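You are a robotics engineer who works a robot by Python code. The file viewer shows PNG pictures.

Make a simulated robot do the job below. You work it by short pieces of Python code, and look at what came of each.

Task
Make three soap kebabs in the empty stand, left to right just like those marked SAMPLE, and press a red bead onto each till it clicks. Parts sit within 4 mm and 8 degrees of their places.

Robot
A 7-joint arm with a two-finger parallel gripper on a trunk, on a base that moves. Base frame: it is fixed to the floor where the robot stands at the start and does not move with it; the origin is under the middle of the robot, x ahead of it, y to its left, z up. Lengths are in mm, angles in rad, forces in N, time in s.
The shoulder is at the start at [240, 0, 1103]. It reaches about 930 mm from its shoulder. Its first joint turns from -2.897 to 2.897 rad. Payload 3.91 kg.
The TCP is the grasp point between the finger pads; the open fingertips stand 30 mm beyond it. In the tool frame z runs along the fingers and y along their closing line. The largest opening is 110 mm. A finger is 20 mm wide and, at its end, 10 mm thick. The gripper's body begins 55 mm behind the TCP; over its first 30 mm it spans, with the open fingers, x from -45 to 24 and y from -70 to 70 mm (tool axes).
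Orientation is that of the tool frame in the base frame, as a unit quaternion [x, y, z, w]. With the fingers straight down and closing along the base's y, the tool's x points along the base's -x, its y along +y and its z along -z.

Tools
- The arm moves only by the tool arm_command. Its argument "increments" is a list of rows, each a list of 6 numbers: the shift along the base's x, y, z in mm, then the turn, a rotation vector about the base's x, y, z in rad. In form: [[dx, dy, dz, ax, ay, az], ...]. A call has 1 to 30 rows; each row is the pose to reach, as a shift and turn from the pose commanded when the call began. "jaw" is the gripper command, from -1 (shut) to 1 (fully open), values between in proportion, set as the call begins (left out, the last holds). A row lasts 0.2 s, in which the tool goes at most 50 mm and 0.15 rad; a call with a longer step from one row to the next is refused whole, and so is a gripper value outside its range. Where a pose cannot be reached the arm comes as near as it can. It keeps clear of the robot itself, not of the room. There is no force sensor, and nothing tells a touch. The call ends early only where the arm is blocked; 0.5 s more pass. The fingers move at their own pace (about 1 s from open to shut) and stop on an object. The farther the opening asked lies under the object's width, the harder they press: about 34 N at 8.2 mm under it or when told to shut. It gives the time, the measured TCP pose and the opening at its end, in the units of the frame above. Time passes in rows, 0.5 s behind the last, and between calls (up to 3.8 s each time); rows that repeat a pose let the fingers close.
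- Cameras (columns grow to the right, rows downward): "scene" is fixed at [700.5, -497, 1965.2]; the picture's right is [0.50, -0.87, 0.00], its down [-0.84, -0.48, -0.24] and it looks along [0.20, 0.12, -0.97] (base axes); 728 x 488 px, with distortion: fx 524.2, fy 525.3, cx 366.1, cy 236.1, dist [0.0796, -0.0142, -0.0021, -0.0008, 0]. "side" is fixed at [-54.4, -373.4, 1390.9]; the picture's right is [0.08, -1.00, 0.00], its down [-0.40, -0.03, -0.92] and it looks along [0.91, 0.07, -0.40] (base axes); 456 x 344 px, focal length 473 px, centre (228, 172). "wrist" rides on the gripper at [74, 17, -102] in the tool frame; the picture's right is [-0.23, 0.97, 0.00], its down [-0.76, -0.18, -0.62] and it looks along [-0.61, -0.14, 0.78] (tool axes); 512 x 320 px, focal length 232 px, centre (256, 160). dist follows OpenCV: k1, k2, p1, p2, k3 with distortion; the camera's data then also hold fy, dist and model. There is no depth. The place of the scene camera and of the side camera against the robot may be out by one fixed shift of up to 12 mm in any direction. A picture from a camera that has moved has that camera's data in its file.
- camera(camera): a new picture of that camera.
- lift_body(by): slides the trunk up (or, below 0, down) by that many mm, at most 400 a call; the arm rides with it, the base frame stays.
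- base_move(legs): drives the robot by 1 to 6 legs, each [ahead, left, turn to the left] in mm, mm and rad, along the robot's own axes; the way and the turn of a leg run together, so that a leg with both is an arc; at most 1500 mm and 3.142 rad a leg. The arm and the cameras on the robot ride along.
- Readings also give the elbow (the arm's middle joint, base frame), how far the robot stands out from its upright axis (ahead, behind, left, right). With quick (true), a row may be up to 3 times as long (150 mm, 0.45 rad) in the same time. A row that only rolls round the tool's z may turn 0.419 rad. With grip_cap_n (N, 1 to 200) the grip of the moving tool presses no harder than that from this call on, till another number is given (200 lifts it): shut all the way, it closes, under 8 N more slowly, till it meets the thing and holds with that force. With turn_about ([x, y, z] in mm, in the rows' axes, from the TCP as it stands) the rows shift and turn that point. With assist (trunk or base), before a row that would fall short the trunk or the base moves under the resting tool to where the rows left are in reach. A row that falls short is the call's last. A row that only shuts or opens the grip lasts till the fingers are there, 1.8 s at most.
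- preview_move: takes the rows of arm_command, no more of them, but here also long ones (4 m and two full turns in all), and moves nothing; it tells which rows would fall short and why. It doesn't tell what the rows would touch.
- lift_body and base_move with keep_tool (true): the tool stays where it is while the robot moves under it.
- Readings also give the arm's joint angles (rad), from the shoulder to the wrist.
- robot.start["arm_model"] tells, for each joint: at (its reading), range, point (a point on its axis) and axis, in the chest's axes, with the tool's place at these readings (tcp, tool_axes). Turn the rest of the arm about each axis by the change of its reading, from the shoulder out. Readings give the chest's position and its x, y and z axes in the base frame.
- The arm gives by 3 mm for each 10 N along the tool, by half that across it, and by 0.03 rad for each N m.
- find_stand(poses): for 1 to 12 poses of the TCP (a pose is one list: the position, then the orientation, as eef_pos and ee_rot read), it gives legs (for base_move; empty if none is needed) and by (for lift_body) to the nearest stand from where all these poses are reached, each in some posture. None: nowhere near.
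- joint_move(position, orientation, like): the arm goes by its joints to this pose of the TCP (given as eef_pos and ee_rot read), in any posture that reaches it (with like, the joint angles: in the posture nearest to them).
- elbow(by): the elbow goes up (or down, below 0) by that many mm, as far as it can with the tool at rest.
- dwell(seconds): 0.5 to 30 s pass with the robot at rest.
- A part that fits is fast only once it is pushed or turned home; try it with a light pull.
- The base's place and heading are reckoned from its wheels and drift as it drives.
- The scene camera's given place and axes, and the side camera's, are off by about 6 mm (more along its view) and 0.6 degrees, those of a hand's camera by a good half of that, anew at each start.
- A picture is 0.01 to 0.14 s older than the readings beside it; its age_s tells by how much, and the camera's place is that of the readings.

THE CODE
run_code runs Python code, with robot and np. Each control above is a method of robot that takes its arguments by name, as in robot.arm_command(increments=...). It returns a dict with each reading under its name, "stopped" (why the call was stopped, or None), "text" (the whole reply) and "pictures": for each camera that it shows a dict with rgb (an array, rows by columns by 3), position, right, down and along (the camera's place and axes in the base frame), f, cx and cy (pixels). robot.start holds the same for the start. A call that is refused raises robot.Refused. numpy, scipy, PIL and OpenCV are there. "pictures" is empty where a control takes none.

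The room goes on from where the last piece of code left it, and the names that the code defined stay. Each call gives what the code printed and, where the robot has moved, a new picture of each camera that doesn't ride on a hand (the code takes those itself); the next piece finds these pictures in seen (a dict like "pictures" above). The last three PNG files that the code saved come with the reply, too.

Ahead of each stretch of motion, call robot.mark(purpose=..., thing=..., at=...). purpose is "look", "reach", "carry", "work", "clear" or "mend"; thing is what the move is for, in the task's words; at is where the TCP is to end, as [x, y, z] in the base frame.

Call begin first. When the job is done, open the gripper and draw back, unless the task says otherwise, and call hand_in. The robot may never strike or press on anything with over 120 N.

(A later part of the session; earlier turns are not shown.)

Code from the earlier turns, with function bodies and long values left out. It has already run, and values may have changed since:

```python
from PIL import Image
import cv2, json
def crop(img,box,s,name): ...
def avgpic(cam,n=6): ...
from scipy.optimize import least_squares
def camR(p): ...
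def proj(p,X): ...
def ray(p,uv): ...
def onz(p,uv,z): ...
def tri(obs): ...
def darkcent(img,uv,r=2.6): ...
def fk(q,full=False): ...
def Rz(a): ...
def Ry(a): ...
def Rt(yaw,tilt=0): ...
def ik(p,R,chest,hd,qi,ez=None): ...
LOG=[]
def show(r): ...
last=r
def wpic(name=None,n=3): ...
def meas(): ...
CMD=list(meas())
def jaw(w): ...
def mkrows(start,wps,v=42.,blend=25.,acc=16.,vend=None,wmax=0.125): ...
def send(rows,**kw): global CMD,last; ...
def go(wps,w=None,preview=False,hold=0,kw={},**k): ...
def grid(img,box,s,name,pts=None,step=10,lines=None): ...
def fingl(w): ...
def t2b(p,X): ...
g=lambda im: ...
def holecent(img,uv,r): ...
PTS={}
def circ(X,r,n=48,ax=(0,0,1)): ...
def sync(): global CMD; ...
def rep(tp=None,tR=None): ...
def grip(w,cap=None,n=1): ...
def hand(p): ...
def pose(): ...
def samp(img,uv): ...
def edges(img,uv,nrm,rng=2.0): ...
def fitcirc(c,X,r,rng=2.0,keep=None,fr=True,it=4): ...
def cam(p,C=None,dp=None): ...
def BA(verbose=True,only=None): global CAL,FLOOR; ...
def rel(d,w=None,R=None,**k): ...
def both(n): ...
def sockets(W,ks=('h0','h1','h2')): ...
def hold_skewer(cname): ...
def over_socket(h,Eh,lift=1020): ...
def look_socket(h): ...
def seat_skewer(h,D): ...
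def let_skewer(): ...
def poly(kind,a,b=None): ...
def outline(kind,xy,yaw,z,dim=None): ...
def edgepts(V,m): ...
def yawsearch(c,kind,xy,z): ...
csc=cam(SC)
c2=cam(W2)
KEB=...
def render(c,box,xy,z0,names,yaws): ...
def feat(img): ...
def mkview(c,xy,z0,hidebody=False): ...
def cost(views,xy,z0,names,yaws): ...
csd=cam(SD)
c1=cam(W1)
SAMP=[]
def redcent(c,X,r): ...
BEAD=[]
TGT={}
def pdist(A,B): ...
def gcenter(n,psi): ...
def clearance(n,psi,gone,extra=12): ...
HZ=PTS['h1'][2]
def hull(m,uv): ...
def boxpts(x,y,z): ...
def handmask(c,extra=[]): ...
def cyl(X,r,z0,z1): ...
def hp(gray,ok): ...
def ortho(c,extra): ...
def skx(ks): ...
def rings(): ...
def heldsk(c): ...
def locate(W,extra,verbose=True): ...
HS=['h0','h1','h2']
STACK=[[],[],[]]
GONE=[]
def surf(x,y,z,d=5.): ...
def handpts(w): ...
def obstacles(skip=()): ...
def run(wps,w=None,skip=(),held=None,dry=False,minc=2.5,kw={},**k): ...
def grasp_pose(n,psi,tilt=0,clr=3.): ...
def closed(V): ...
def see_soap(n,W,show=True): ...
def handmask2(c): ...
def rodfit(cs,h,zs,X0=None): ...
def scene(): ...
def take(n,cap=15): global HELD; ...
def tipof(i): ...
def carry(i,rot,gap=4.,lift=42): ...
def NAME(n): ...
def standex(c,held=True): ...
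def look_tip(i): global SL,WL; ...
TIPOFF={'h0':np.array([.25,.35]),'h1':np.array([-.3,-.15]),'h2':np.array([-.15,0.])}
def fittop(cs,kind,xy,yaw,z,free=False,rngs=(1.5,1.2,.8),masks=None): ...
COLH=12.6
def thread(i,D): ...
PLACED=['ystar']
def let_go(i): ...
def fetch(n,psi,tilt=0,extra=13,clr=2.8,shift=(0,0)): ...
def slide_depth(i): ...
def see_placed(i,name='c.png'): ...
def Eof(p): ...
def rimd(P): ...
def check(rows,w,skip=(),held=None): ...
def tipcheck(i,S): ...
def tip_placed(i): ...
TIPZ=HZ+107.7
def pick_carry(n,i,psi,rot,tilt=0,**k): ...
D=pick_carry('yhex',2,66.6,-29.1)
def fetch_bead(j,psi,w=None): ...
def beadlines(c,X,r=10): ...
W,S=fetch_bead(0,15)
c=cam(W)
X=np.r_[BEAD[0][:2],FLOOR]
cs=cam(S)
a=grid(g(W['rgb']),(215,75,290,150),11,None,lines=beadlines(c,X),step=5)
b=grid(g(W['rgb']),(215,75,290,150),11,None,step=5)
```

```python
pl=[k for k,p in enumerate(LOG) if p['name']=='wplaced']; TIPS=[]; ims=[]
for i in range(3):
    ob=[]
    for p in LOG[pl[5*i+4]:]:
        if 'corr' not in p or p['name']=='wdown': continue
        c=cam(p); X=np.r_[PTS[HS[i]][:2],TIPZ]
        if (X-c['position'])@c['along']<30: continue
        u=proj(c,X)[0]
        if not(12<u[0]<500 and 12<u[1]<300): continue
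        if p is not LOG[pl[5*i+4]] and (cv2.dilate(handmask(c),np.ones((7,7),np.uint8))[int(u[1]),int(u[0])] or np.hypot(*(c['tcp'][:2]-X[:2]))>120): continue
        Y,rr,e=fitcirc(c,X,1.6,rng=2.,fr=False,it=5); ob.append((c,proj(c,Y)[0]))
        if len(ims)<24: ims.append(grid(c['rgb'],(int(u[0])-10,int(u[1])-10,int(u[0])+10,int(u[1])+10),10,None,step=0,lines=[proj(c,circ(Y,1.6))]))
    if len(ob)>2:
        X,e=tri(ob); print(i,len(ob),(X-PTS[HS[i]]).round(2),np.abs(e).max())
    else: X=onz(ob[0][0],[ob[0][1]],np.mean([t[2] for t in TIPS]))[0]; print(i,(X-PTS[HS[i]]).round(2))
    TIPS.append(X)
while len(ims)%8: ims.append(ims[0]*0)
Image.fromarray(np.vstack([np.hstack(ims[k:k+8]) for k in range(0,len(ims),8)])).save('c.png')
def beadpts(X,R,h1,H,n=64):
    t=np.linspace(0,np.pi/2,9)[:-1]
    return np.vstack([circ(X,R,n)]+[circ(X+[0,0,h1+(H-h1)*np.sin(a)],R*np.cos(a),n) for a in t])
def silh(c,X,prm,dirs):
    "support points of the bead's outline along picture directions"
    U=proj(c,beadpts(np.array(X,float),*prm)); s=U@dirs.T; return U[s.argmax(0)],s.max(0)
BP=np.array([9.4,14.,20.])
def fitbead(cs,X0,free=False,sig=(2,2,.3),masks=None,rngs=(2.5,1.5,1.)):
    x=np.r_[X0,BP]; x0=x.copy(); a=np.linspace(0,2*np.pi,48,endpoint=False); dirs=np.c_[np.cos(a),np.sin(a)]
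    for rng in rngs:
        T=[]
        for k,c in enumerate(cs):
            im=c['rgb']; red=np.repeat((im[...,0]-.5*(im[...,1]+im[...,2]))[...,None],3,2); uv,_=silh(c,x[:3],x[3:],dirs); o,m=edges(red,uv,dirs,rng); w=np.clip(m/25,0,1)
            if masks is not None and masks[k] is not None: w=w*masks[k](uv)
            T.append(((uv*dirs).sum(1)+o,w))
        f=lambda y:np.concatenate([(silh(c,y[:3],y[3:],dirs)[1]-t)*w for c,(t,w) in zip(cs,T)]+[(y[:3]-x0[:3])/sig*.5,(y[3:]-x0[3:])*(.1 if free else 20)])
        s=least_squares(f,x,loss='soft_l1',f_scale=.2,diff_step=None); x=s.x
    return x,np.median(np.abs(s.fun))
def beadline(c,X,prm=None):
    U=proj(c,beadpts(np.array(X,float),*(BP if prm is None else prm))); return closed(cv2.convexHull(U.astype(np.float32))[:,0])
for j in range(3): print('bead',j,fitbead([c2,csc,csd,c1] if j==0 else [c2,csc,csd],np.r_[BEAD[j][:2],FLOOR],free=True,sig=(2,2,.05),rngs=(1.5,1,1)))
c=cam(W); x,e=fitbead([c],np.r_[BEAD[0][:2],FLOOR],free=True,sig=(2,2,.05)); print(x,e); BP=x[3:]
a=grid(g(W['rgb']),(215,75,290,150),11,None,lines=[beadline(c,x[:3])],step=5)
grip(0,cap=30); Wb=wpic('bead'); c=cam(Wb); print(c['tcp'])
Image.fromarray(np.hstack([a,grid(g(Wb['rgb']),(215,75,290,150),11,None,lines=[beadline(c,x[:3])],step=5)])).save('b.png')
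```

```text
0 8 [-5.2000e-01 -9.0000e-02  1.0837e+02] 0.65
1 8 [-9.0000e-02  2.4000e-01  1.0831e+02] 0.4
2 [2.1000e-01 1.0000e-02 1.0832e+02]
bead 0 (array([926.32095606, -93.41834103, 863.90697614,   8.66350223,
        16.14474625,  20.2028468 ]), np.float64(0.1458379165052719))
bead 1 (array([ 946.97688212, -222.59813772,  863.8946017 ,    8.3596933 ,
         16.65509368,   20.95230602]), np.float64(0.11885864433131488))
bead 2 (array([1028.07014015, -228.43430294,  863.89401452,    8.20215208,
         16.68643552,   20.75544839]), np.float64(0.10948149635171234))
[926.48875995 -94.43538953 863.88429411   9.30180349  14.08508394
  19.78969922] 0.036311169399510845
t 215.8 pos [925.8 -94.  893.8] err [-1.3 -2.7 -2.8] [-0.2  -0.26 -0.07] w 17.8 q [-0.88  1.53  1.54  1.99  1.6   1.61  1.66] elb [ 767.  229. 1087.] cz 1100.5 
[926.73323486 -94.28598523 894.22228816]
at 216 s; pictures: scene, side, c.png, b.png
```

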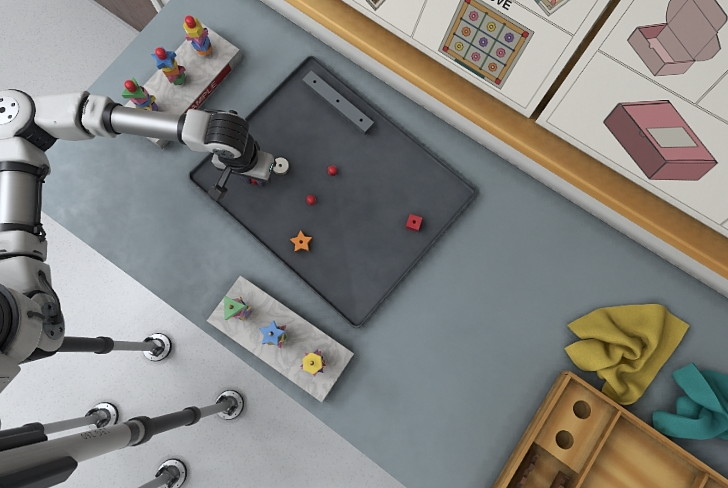

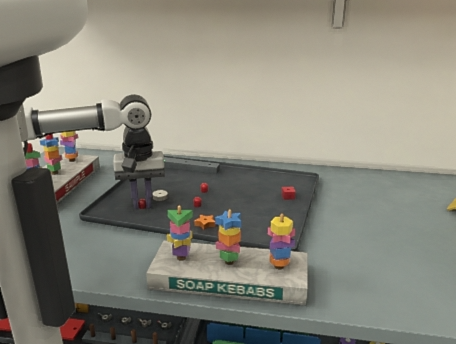

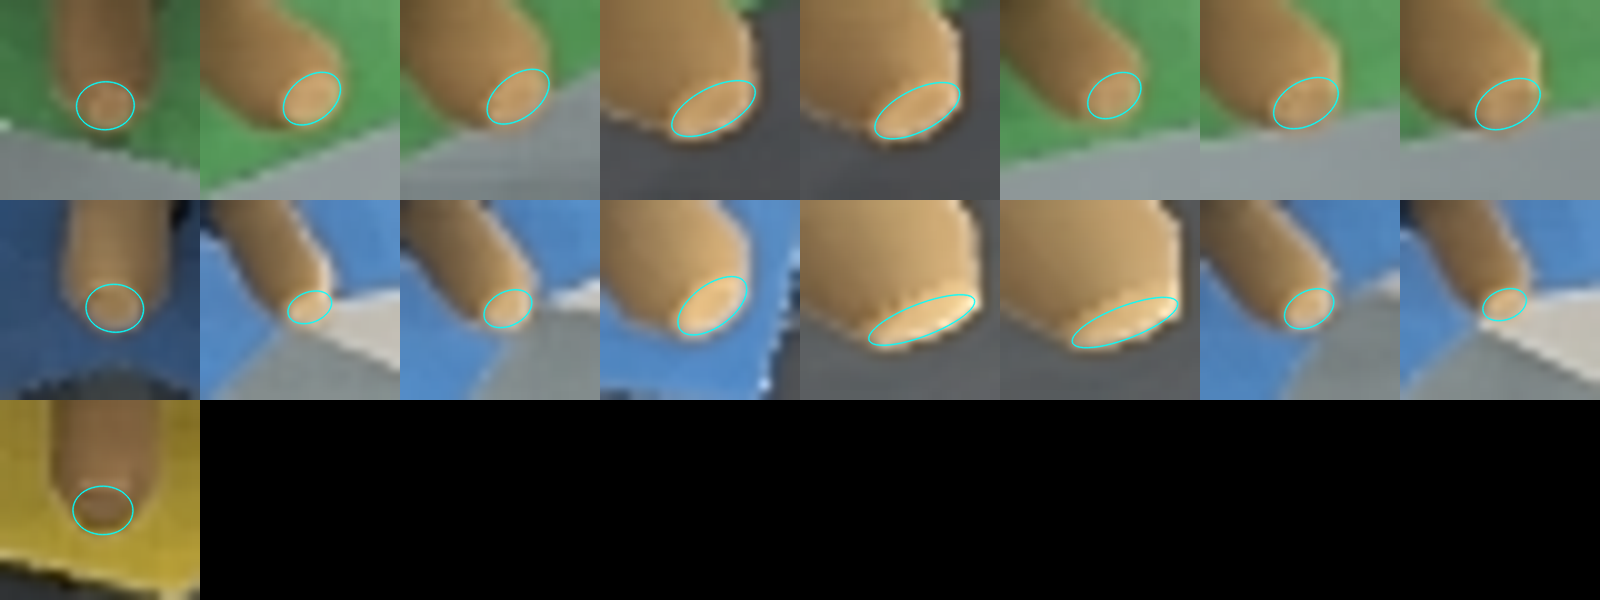

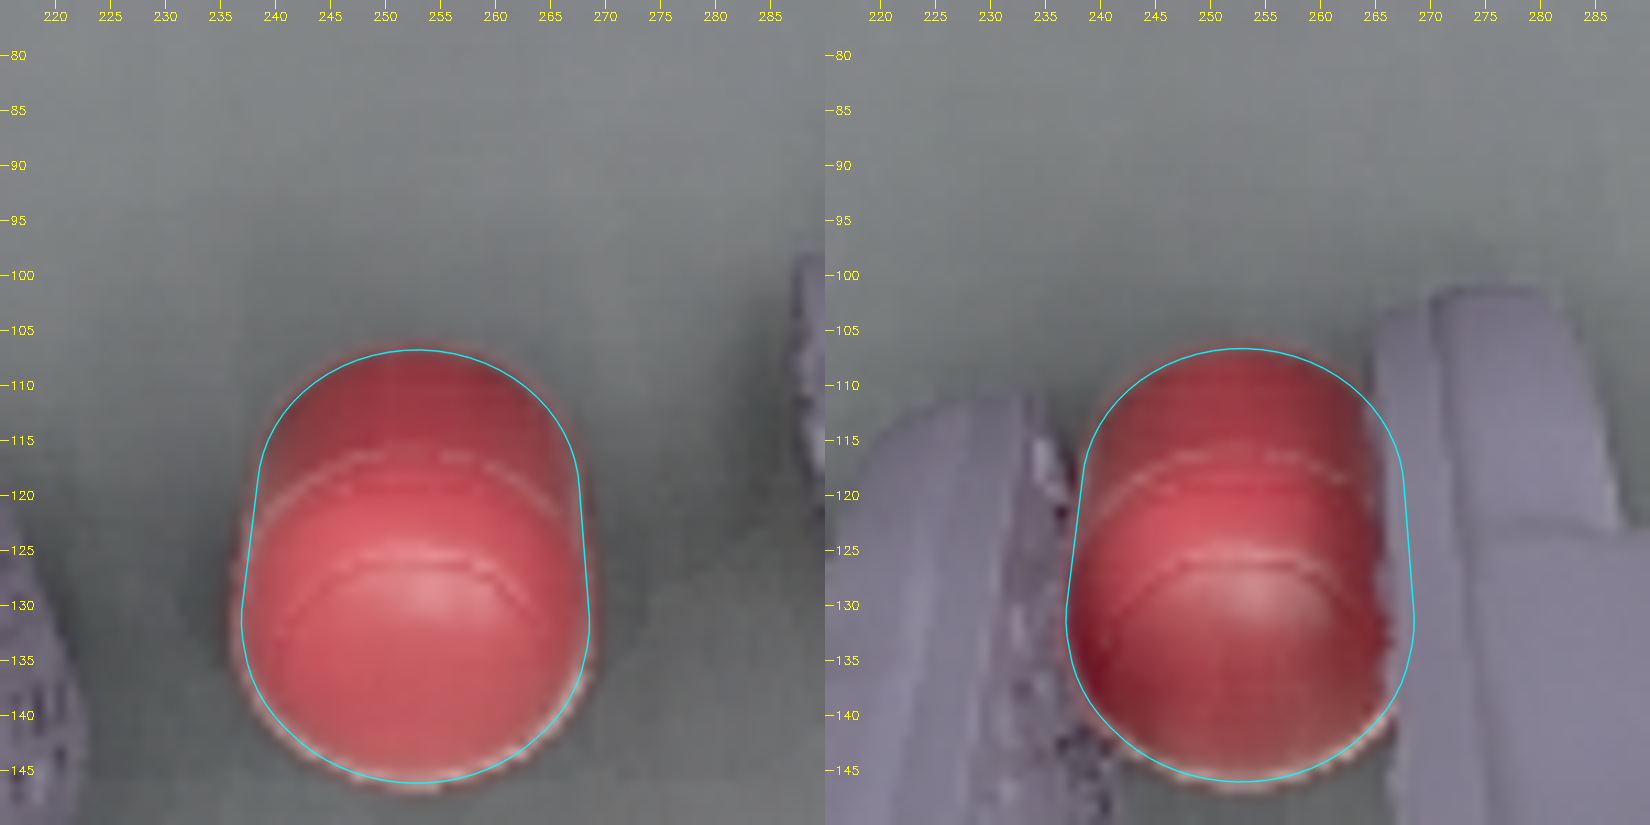

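```python
TIPZ=HZ+108.3
for i in range(3): TIPOFF[HS[i]]=TIPS[i][:2]-PTS[HS[i]][:2]
def fmask(c):
    hm=handmask2(c); return lambda uv:hm[np.clip(uv[:,1].astype(int),0,319),np.clip(uv[:,0].astype(int),0,511)]==0
def hold_bead(j,Wb,dz=0):
    global HELD
    Wb['dp']=np.array([0,0,dz,0,0,0.]); c=cam(Wb); X0=t2b(c,[0,0,31]);X0[2]=FLOOR; x,e=fitbead([c],X0,sig=(3,3,.02),masks=[fmask(c)],rngs=(3.5,2,1)); T=lambda X:(np.array(X)-c['tcp'])@c['Rt']
    HELD=dict(n='bead%d'%j,bot=T(x[:3]),top=T(x[:3]+[0,0,20]),R=c['Rt'],yaw=0,pts=T(np.vstack([circ(x[:3]+[0,0,z],9.6,16) for z in(0,20)]))); GONE.append(HELD['n']); print('  bead in tool',HELD['bot'].round(2),round(e,2))
def look_bead(i,name='a.png'):
    global WL,SL
    W,S=both('tip'); WL,SL=W,S; c=locate(W,standex(cam(W))); bot=t2b(c,HELD['bot'])
    x,e=fitbead([c],bot,sig=(3,3,.02),masks=[fmask(c)]); slip=x[:3]-bot; D=tipof(i)-x[:3]; cs=cam(S)
    xs,e2=fitbead([cs],bot,sig=(.3,2,2),rngs=(1.2,1))
    print('  hand',c['tcp'].round(1),'E',(c['tcp']-CMD[0]).round(1),'slip',slip.round(2),'tip-bead',D.round(2),'side says',(xs[:3]-x[:3]).round(2),'bead above top soap',round(x[2]-(HZ+COLH+80),1))
    u=proj(cs,tipof(i))[0].astype(int)
    a=grid(W['rgb'],(170,40,340,180),5,None,step=0,lines=[beadline(c,x[:3])])
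    b=grid(S['rgb'],(u[0]-20,u[1]-16,u[0]+20,u[1]+54),10,None,step=0,lines=[beadline(cs,x[:3])])
    b2=grid(S['rgb'],(u[0]-20,u[1]-16,u[0]+20,u[1]+54),10,None,step=0)
    Image.fromarray(np.hstack([a,b,b2])).save(name); return D
def carry_bead(i,rot,gap=3.5):
    R=Rz(np.radians(rot))@CMD[1]; p=tipof(i)+[0,0,gap]-R@HELD['bot']; p0=CMD[0]+Eof(CMD[0])
    robot.mark(purpose='carry',thing='red bead onto the '+['left','middle','right'][i]+' skewer',at=p.round(1).tolist())
    d=p0-p; d[2]=0; d/=np.linalg.norm(d)
    run([(p0+[0,0,42],CMD[1]),(p+55*d+[0,0,18],R),(p+[0,0,18],R),(p,R)],held=HELD['pts'],minc=1.,blend=[20,27,9],acc=13,vend=.45)
    return look_bead(i)
hold_bead(0,Wb,.5)
D=carry_bead(0,-10)
```

```text
bead in tool [ 2.000e-02 -2.000e-02  3.084e+01] 0.03
  close: {('held', 'h0'): 7.0, ('fing', 'h0'): 7.4}
  rim 63.6 rack 99
t 219.0 pos [ 673.5 -234.2 1039.2] err [-0.3 -3.5  0.2] [-0.11 -0.   -0.07] w 17.8 q [-0.48  1.86  1.21  2.37  1.11  1.6   0.99] elb [ 814.   99. 1219.] cz 1102.2 
  locate dp [ 0.22 -0.16  0.62] [-0.01  0.02  0.03] corr 0.9 n 42683 sd [0.17 0.12 0.19]
  hand [ 674.1 -234.6 1039.3] E [ 0.3 -3.9  0.3] slip [-0.07 -0.19  0.  ] tip-bead [-1.04  1.66 -3.22] side says [0.1  0.49 0.41] bead above top soap 18.9
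at 219 s; pictures: scene, side, a.png
```

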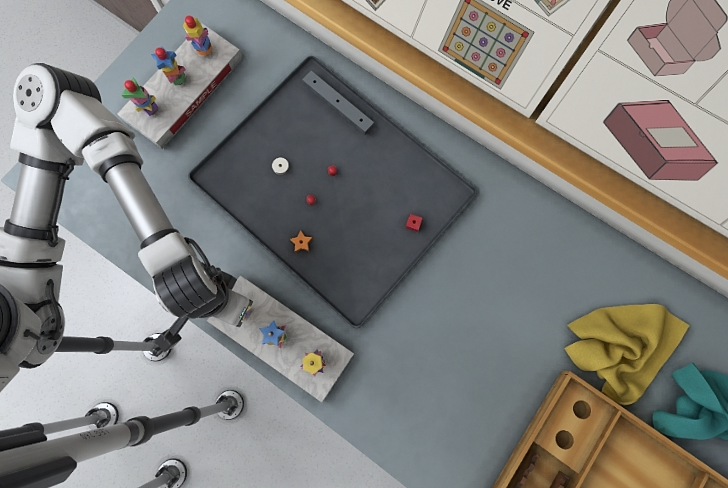

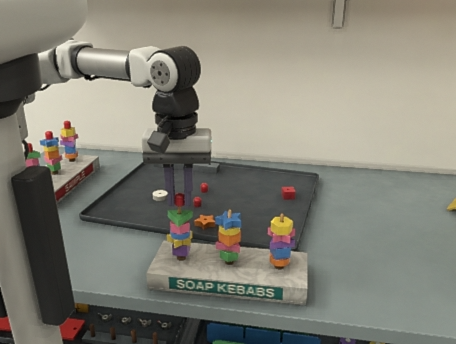

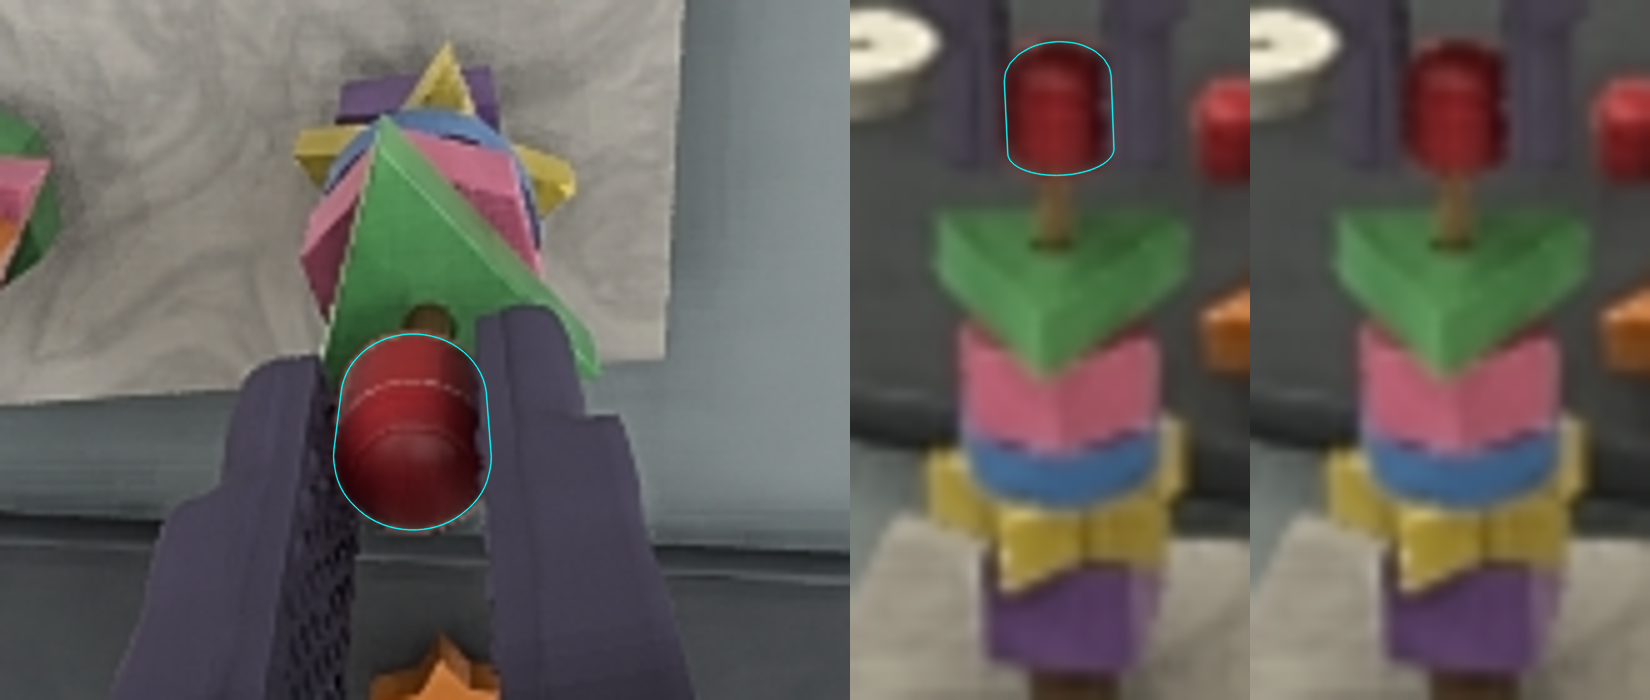

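```python
robot.mark(purpose='work',thing='press the red bead onto the left skewer',at=[673,-233.2,1021])
send([[-.9,1.2,z,0,0,0] for z in(-1,-4,-8.5)])
D=look_bead(0)
```

```text
t 220.0 pos [ 673.3 -231.5 1031.2] err [ 0.4 -2.   0.7] [-0.11 -0.   -0.07] w 17.8 q [-0.48  1.85  1.23  2.38  1.13  1.59  0.99] elb [ 818.  100. 1213.] cz 1102.2 
  locate dp [-0.29 -0.72  0.34] [-0.02  0.01  0.04] corr 0.9 n 43158 sd [0.17 0.12 0.2 ]
  hand [ 672.6 -232.  1031. ] E [-0.3 -2.6  0.6] slip [-0.11 -0.16  0.  ] tip-bead [ 0.46 -0.9   5.01] side says [0.13 0.12 0.38] bead above top soap 10.7
at 220 s; pictures: scene, side, a.png
```

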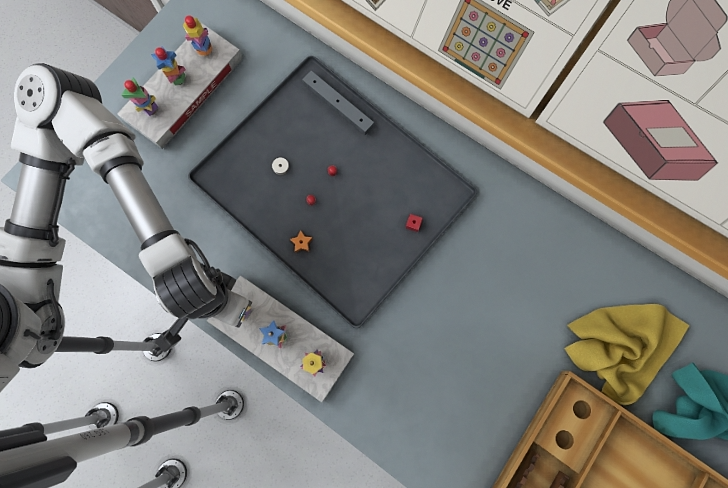

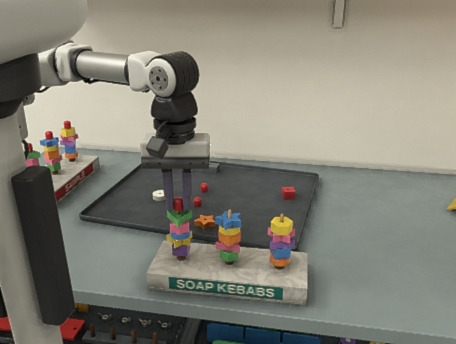

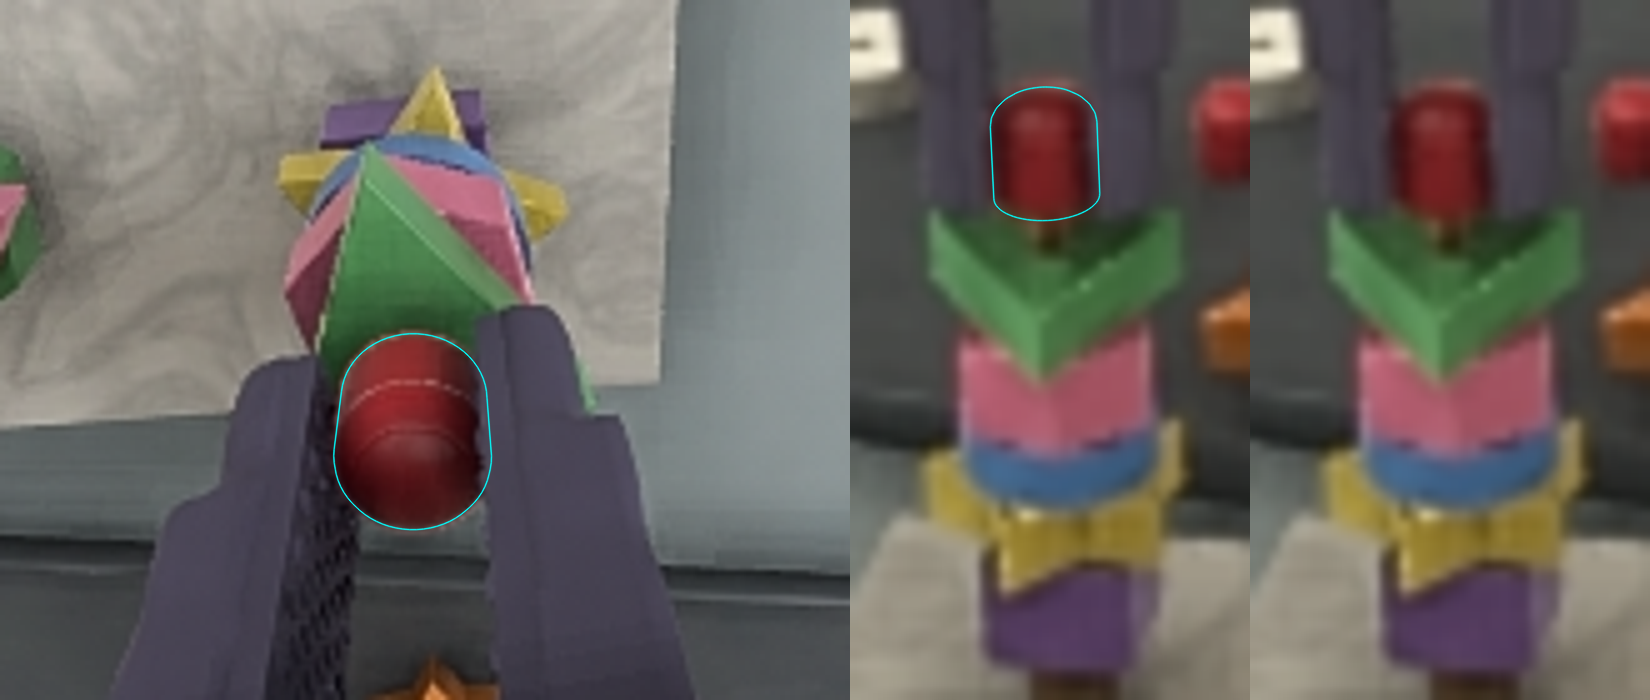

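```python
for i,s in enumerate(SAMP):
    cs_=[csc,csd]+([c2] if i==1 else []); x,e=fitbead(cs_,np.r_[s[0],991.],sig=(3,3,3),rngs=(1.5,1,1)); print('sample bead',i,x[:3].round(1),'above stand',round(x[2]-HZ,1))
send([[.3,-.5,z,0,0,0] for z in(-3,-7,-10,-13,-15.5)])
D=look_bead(0)
```

```text
sample bead 0 [942.4 175.5 992.2] above stand 95.3
sample bead 1 [1032.2  164.1  993.1] above stand 96.2
sample bead 2 [1122.   154.4  991.6] above stand 94.7
t 221.3 pos [ 672.1 -232.  1021.7] err [-1.1 -2.   6.7] [-0.34 -0.13 -0.07] w 17.7 q [-0.48  1.84  1.25  2.4   1.16  1.57  0.98] elb [ 815.  100. 1211.] cz 1101.9 
  locate dp [-0.33 -1.18  0.26] [-0.03  0.02  0.03] corr 0.89 n 43663 sd [0.16 0.11 0.2 ]
  hand [ 671.8 -232.7 1021.9] E [-1.4 -2.8  6.9] slip [ 0.77 -0.22  0.  ] tip-bead [ 0.25 -0.02 14.19] side says [-0.74  0.47  1.41] bead above top soap 1.5
at 221 s; pictures: scene, side, a.png
```

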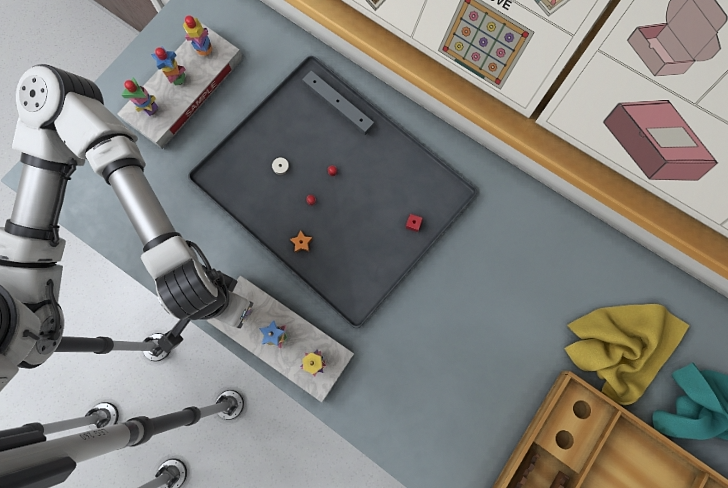

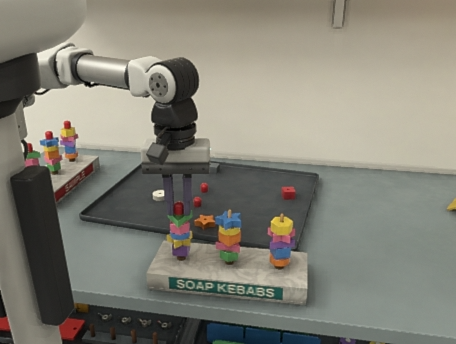

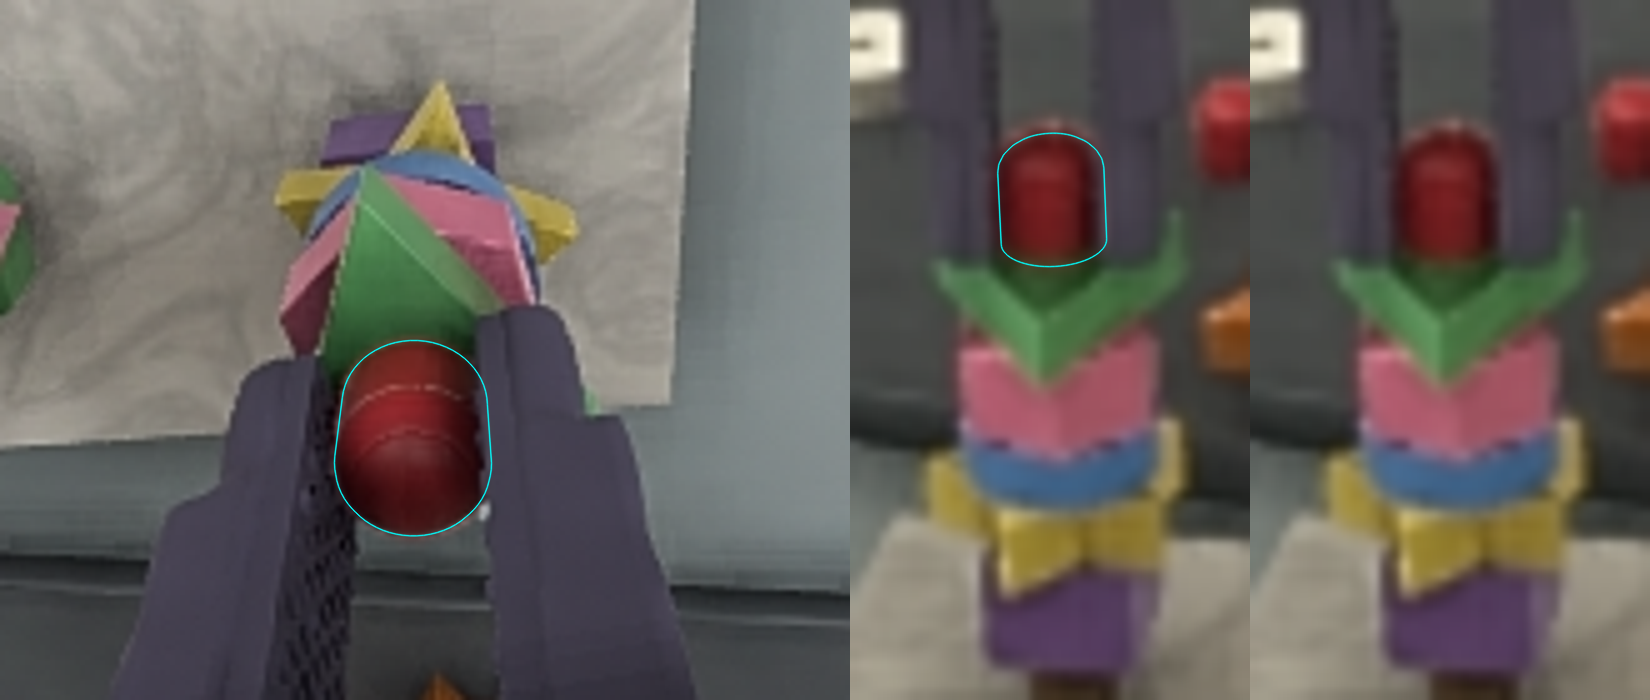

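```python
Wd,Sd=WL,SL
robot.mark(purpose='work',thing='light pull on the left red bead',at=[673,-233.2,1026])
send([[0,0,5,0,0,0],[0,0,9,0,0,0],[0,0,11,0,0,0]])
D=look_bead(0)
def stackshift(S0,S1,i):
    "how far the soaps rose between two side pictures"
    cs=cam(S0); u=proj(cs,PTS[HS[i]]+[0,0,45])[0]; yy,xx=np.mgrid[-15:15.1,-7:7.1]; P=np.stack([xx+u[0],yy+u[1]],-1); A=samp(S0['rgb'],P); A/=A.mean()
    def f(d): B=samp(S1['rgb'],P+d); return (B/B.mean()-A).ravel()
    s=min((least_squares(f,[0.01,v],diff_step=None) for v in(-2.1,-1.1,.01)),key=lambda s:s.cost); k=(proj(cs,PTS[HS[i]]+[0,0,46])[0]-u)[1]; return round(s.x[1]/k,2)
print('soaps rose',stackshift(Sd,SL,0))
```

```text
t 222.2 pos [ 671.8 -232.  1026.4] err [-1.4 -2.   0.4] [-0.11 -0.    0.04] w 17.6 q [-0.48  1.85  1.24  2.39  1.14  1.58  0.98] elb [ 816.  100. 1211.] cz 1102.3 
  locate dp [ 0.3  -0.52 -0.96] [-0.    0.   -0.03] corr 0.9 n 43343 sd [0.16 0.11 0.19]
  hand [ 672.2 -232.6 1025.6] E [-1.  -2.6 -0.3] slip [ 1.36 -0.39  0.  ] tip-bead [-0.62 -0.12 10.42] side says [-1.33  0.55  2.4 ] bead above top soap 5.3
soaps rose 4.52
at 222 s; pictures: scene, side, a.png
```

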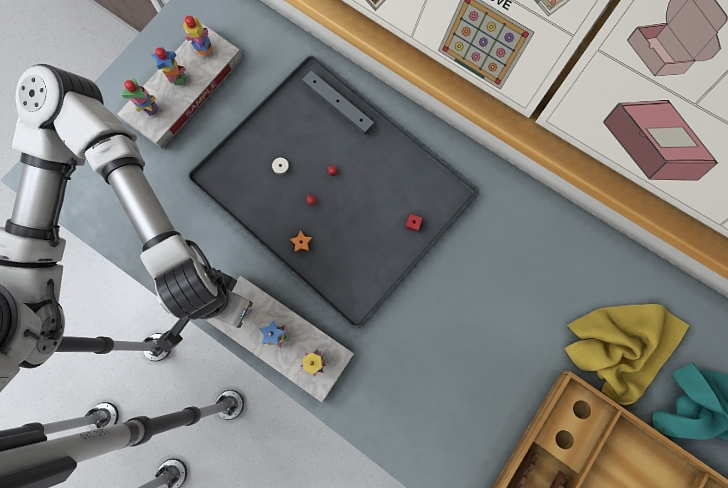

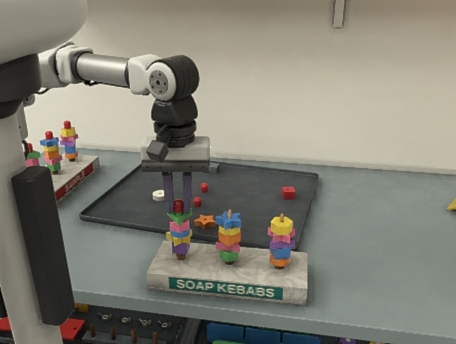

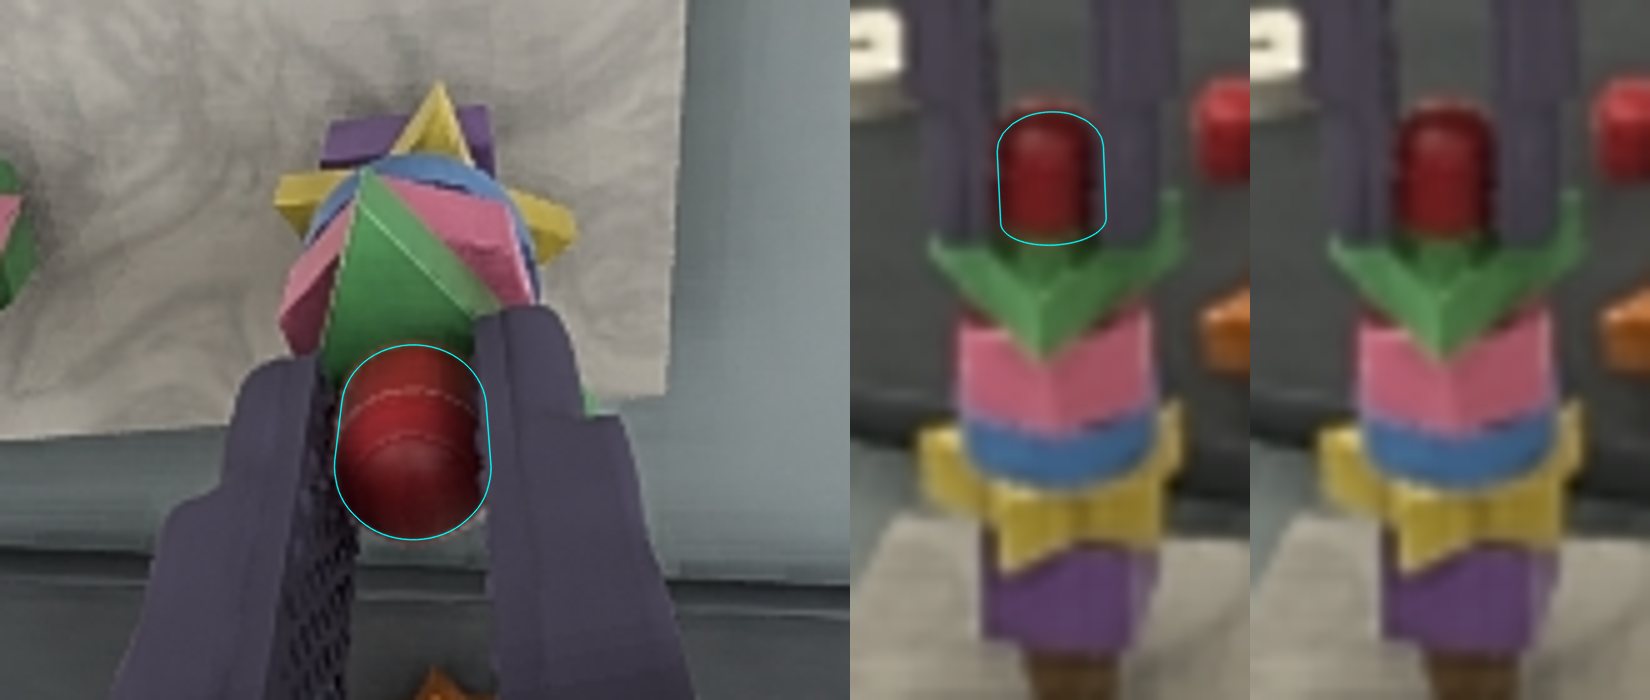

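```python
robot.mark(purpose='work',thing='seat the left kebab again',at=[673,-233.2,1021])
send([[0.3,0,-3,0,0,0],[0.3,0,-5.3,0,0,0]])
def let_bead(i):
    robot.mark(purpose='clear',thing='red bead',at=np.round(last['eef_pos'],1).tolist())
    send(np.zeros((1,6)),jaw=jaw(34)); STACK[i].append(HELD['n']); PLACED.append(HELD['n'])
def see_bead(i,name='c.png'):
    W,S=both('bplaced'); c=locate(W,standex(cam(W),False)); cs=cam(S); X=tipof(i)-[0,0,13]
    x,e=fitbead([c,cs],X,sig=(1.5,1.5,3),masks=[fmask(c),None],rngs=(2.5,1.5,1)); n=STACK[i][4]
    t,e2=fittop([c],n[1:],PTS[HS[i]][:2],TGT[n],HZ+COLH+80,rngs=(3,2,1),masks=[fmask(c)])
    print('  bead at',(x[:3]-PTS[HS[i]]).round(2),'top soap',(t[:2]-PTS[HS[i]][:2]).round(2),'yaw off',round(t[2]-TGT[n],1),'hand',c['tcp'].round(1)); u=proj(cs,tipof(i))[0].astype(int)
    a=grid(W['rgb'],(170,40,340,180),5,None,step=0,lines=[beadline(c,x[:3]),proj(c,closed(outline(n[1:],t[:2],t[2],HZ+COLH+80)))])
    b=grid(S['rgb'],(u[0]-20,u[1]-12,u[0]+20,u[1]+58),10,None,step=0,lines=[beadline(cs,x[:3])]); b2=grid(S['rgb'],(u[0]-20,u[1]-12,u[0]+20,u[1]+58),10,None,step=0)
    Image.fromarray(np.hstack([a,b,b2])).save(name); return W,S
let_bead(0); Wp,Sp=see_bead(0); print('soaps vs pressed',stackshift(Sd,Sp,0))
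# sample: bead height against its own top soap
for i,cs_ in ((1,[c2,csc,csd]),(0,[c1,csc,csd]),(2,[c2,csc,csd])):
    n=KEB[i][4]; best=[]
    hid=lambda uv:uv[:,1]<222-(uv[:,0]-66)*(226-165)/(440-66)
    xb,e=fitbead(cs_,np.r_[SAMP[i][0],992.],sig=(3,3,3),masks=[hid,None,None],rngs=(1.5,1,1))
    def notbead(c):
        Hh=beadline(c,xb[:3],BP+[1,1,1]).astype(np.float32); return lambda uv:np.array([cv2.pointPolygonTest(Hh,(float(a),float(b)),False)<0 for a,b in uv])*(hid(uv) if c is cs_[0] else 1)
    for z in np.arange(986,994.1,1):
        t,e2=fittop(cs_[:2],n[1:],xb[:2],SAMP[i][2][4],z,masks=[notbead(c) for c in cs_[:2]],rngs=(1.5,1,1)); best.append((z,(t[:2]-xb[:2]).round(1).tolist(),round(t[2],1)))
    print(i,'bead',xb[:3].round(1),[(float(a),b,float(c_)) for a,b,c_ in best])
```

```text
t 222.9 pos [ 672.4 -230.1 1020.8] err [-1.1 -0.1  0.1] [-0.23 -0.01  0.04] w 17.6 q [-0.48  1.84  1.25  2.4   1.16  1.57  0.98] elb [ 818.   98. 1209.] cz 1102.4 
t 223.6 pos [ 673.3 -230.2 1021.1] err [-0.2 -0.2  0.4] [-0.23 -0.01  0.04] w 33.5 q [-0.49  1.84  1.25  2.4   1.16  1.57  0.98] elb [ 818.  100. 1210.] cz 1102.4 
  locate dp [-1.23 -0.33 -0.35] [-0.01  0.02 -0.01] corr 0.88 n 42710 sd [0.16 0.11 0.2 ]
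  bead at [1.000e-02 6.800e-01 9.602e+01] top soap [-0.2   0.45] yaw off 1.7 hand [ 672.5 -231.3 1021.1]
soaps vs pressed 1.09
1 bead [1032.2  164.1  993.2] [(986.0, [-0.5, -0.0], 39.3), (987.0, [2.8, 2.5], 39.0), (988.0, [2.1, 1.9], 39.1), (989.0, [1.5, 1.3], 39.0), (990.0, [0.8, 0.7], 38.9), (991.0, [0.2, 0.1], 38.8), (992.0, [-0.4, -0.6], 38.7), (993.0, [-1.0, -1.3], 38.3), (994.0, [-1.7, -1.9], 38.2)]
0 bead [942.3 174.9 993.1] [(986.0, [2.8, 1.9], 32.4), (987.0, [2.7, 1.3], 34.5), (988.0, [2.1, 0.9], 33.8), (989.0, [1.8, 0.3], 33.2), (990.0, [1.4, 0.0], 33.6), (991.0, [1.1, -0.3], 34.3), (992.0, [0.7, -0.7], 34.6), (993.0, [0.3, -1.1], 34.7), (994.0, [-0.1, -1.6], 34.6)]
2 bead [1121.3  153.6  994. ] [(986.0, [1.5, 2.8], 1.7), (987.0, [1.3, 2.3], 1.0), (988.0, [1.5, 1.6], 1.4), (989.0, [1.1, 1.0], 1.1), (990.0, [0.4, 0.4], 1.2), (991.0, [-0.1, -0.2], 0.8), (992.0, [-0.9, -1.0], 0.8), (993.0, [-1.3, -1.8], 1.0), (994.0, [-1.7, -2.3], 0.9)]
at 224 s; pictures: scene, side, c.png
```

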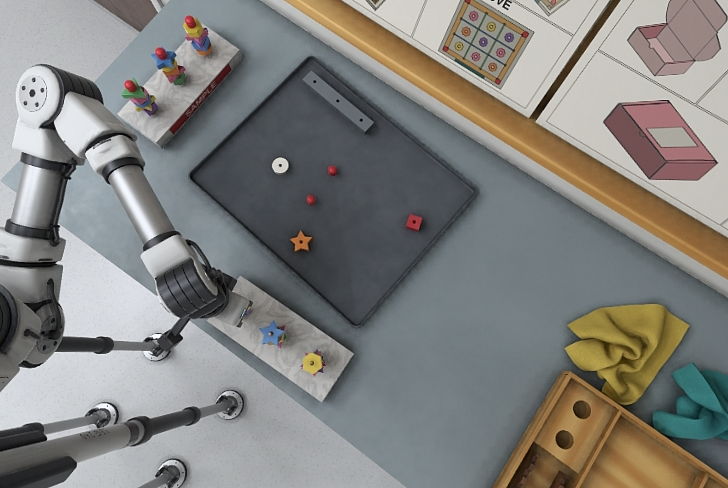

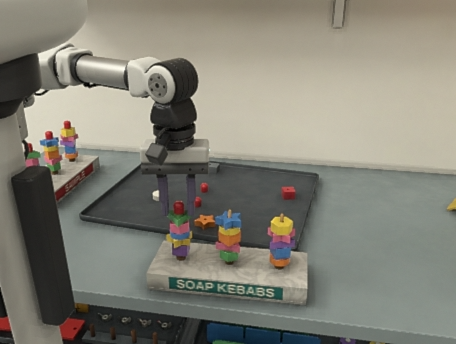

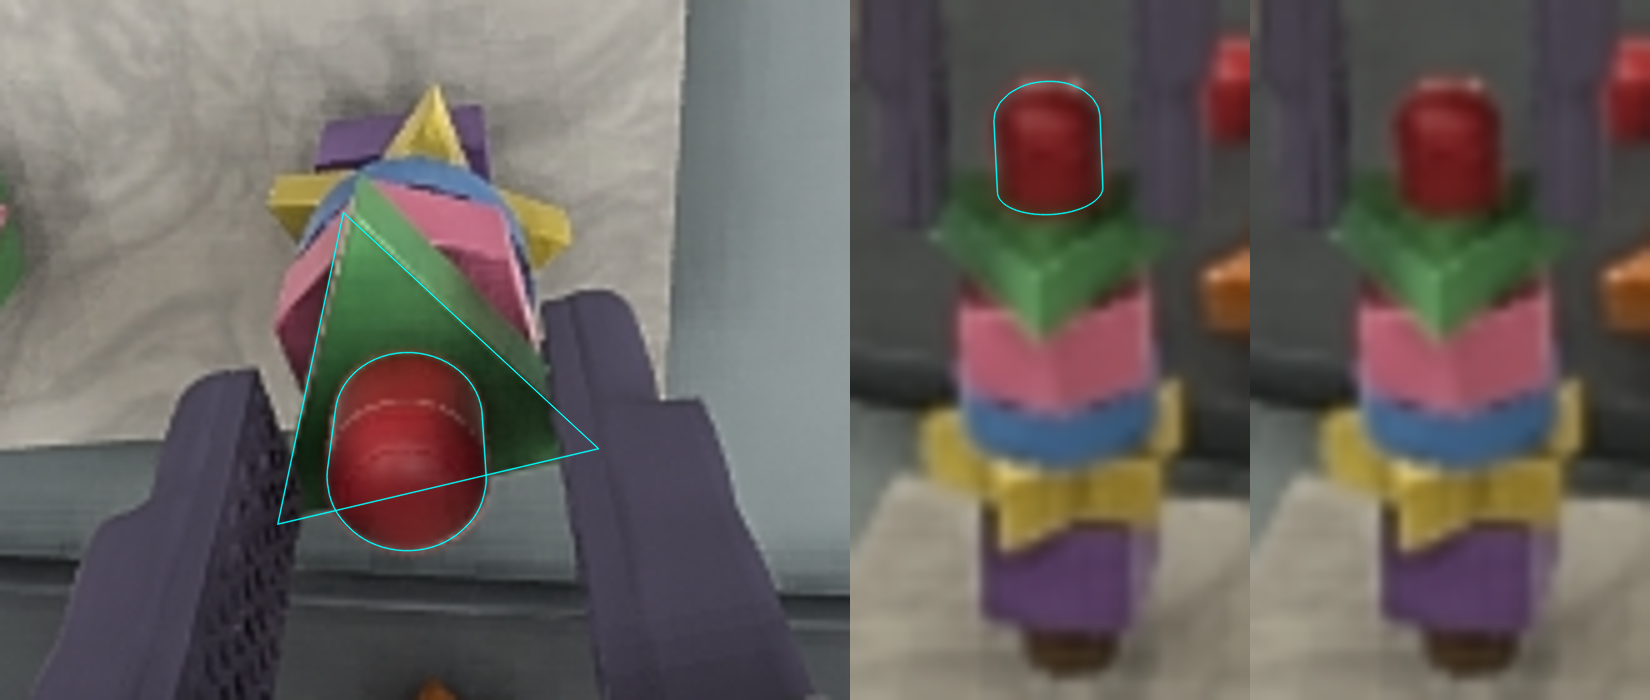

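```python
S_before=S; print('left soaps vs before the bead',stackshift(S_before,Sp,0))
def Eof(p):
    t=np.clip((p[0]-665)/500,0,1); return (1-t)*np.array([-.9,-2.7,.4])+t*np.array([-.9,-1.9,-.8])
def pick_bead(j,psi):
    W,S=fetch_bead(j,psi); c=cam(W); x,e=fitbead([c],np.r_[BEAD[j][:2],FLOOR],sig=(3,3,.02),rngs=(3.5,2,1)); o=c['Rt'].T@(x[:3]-c['tcp']); print('  bead between fingers',o.round(2),'hand z',c['tcp'][2].round(1))
    assert abs(o[0])<3 and abs(o[1])<3.5 and abs(last['eef_pos'][2]-CMD[0][2])<3.5
    grip(0,cap=34); Wb=wpic('bead'); hold_bead(j,Wb); c=cam(Wb)
    grid(g(Wb['rgb']),(215,75,290,150),8,'b.png',lines=[beadline(c,t2b(c,HELD['bot']))],step=0)
pick_bead(1,5)
D=carry_bead(1,0)
```

```text
left soaps vs before the bead -0.09
  close: {('fing', 'gtri'): 1.5}
  rim 90.1 rack 99
t 226.7 pos [ 946.3 -221.7  896. ] err [-1.5 -1.1 -1.2] [-0.23 -0.01  0.04] w 33.5 q [-0.53  1.59  1.59  1.75  1.55  1.55  1.72] elb [ 829.  122. 1106.] cz 1102.4 
  bead between fingers [-0.3  -0.83 32.84] hand z 896.7
t 227.5 pos [ 946.3 -221.7  896.1] err [-1.5 -1.1 -1.1] [-0.23 -0.01  0.04] w 17.7 q [-0.53  1.59  1.59  1.75  1.55  1.55  1.72] elb [ 829.  122. 1106.] cz 1102.4 
  bead in tool [-3.200e-01  2.000e-02  3.295e+01] 0.01
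  close: {('held', 'h1'): 7.2, ('fing', 'h1'): 8.7}
  rim 85.3 rack 99
t 230.7 pos [ 667.9 -321.8 1040.8] err [ 0.4 -1.4 -0.5] [-0.23 -0.01  0.04] w 17.7 q [-0.2   1.87  1.31  2.15  1.18  1.61  0.93] elb [ 829.    2. 1218.] cz 1102.3 
  locate dp [-0.96 -0.72  1.07] [-0.02  0.02 -0.03] corr 0.86 n 49589 sd [0.17 0.16 0.12]
  hand [ 666.5 -322.8 1042.3] E [-1.  -2.5  1. ] slip [-0.13 -0.11  0.  ] tip-bead [ 0.24  0.01 -4.11] side says [0.15 0.27 0.3 ] bead above top soap 19.8
at 231 s; pictures: scene, side, b.png, a.png
```

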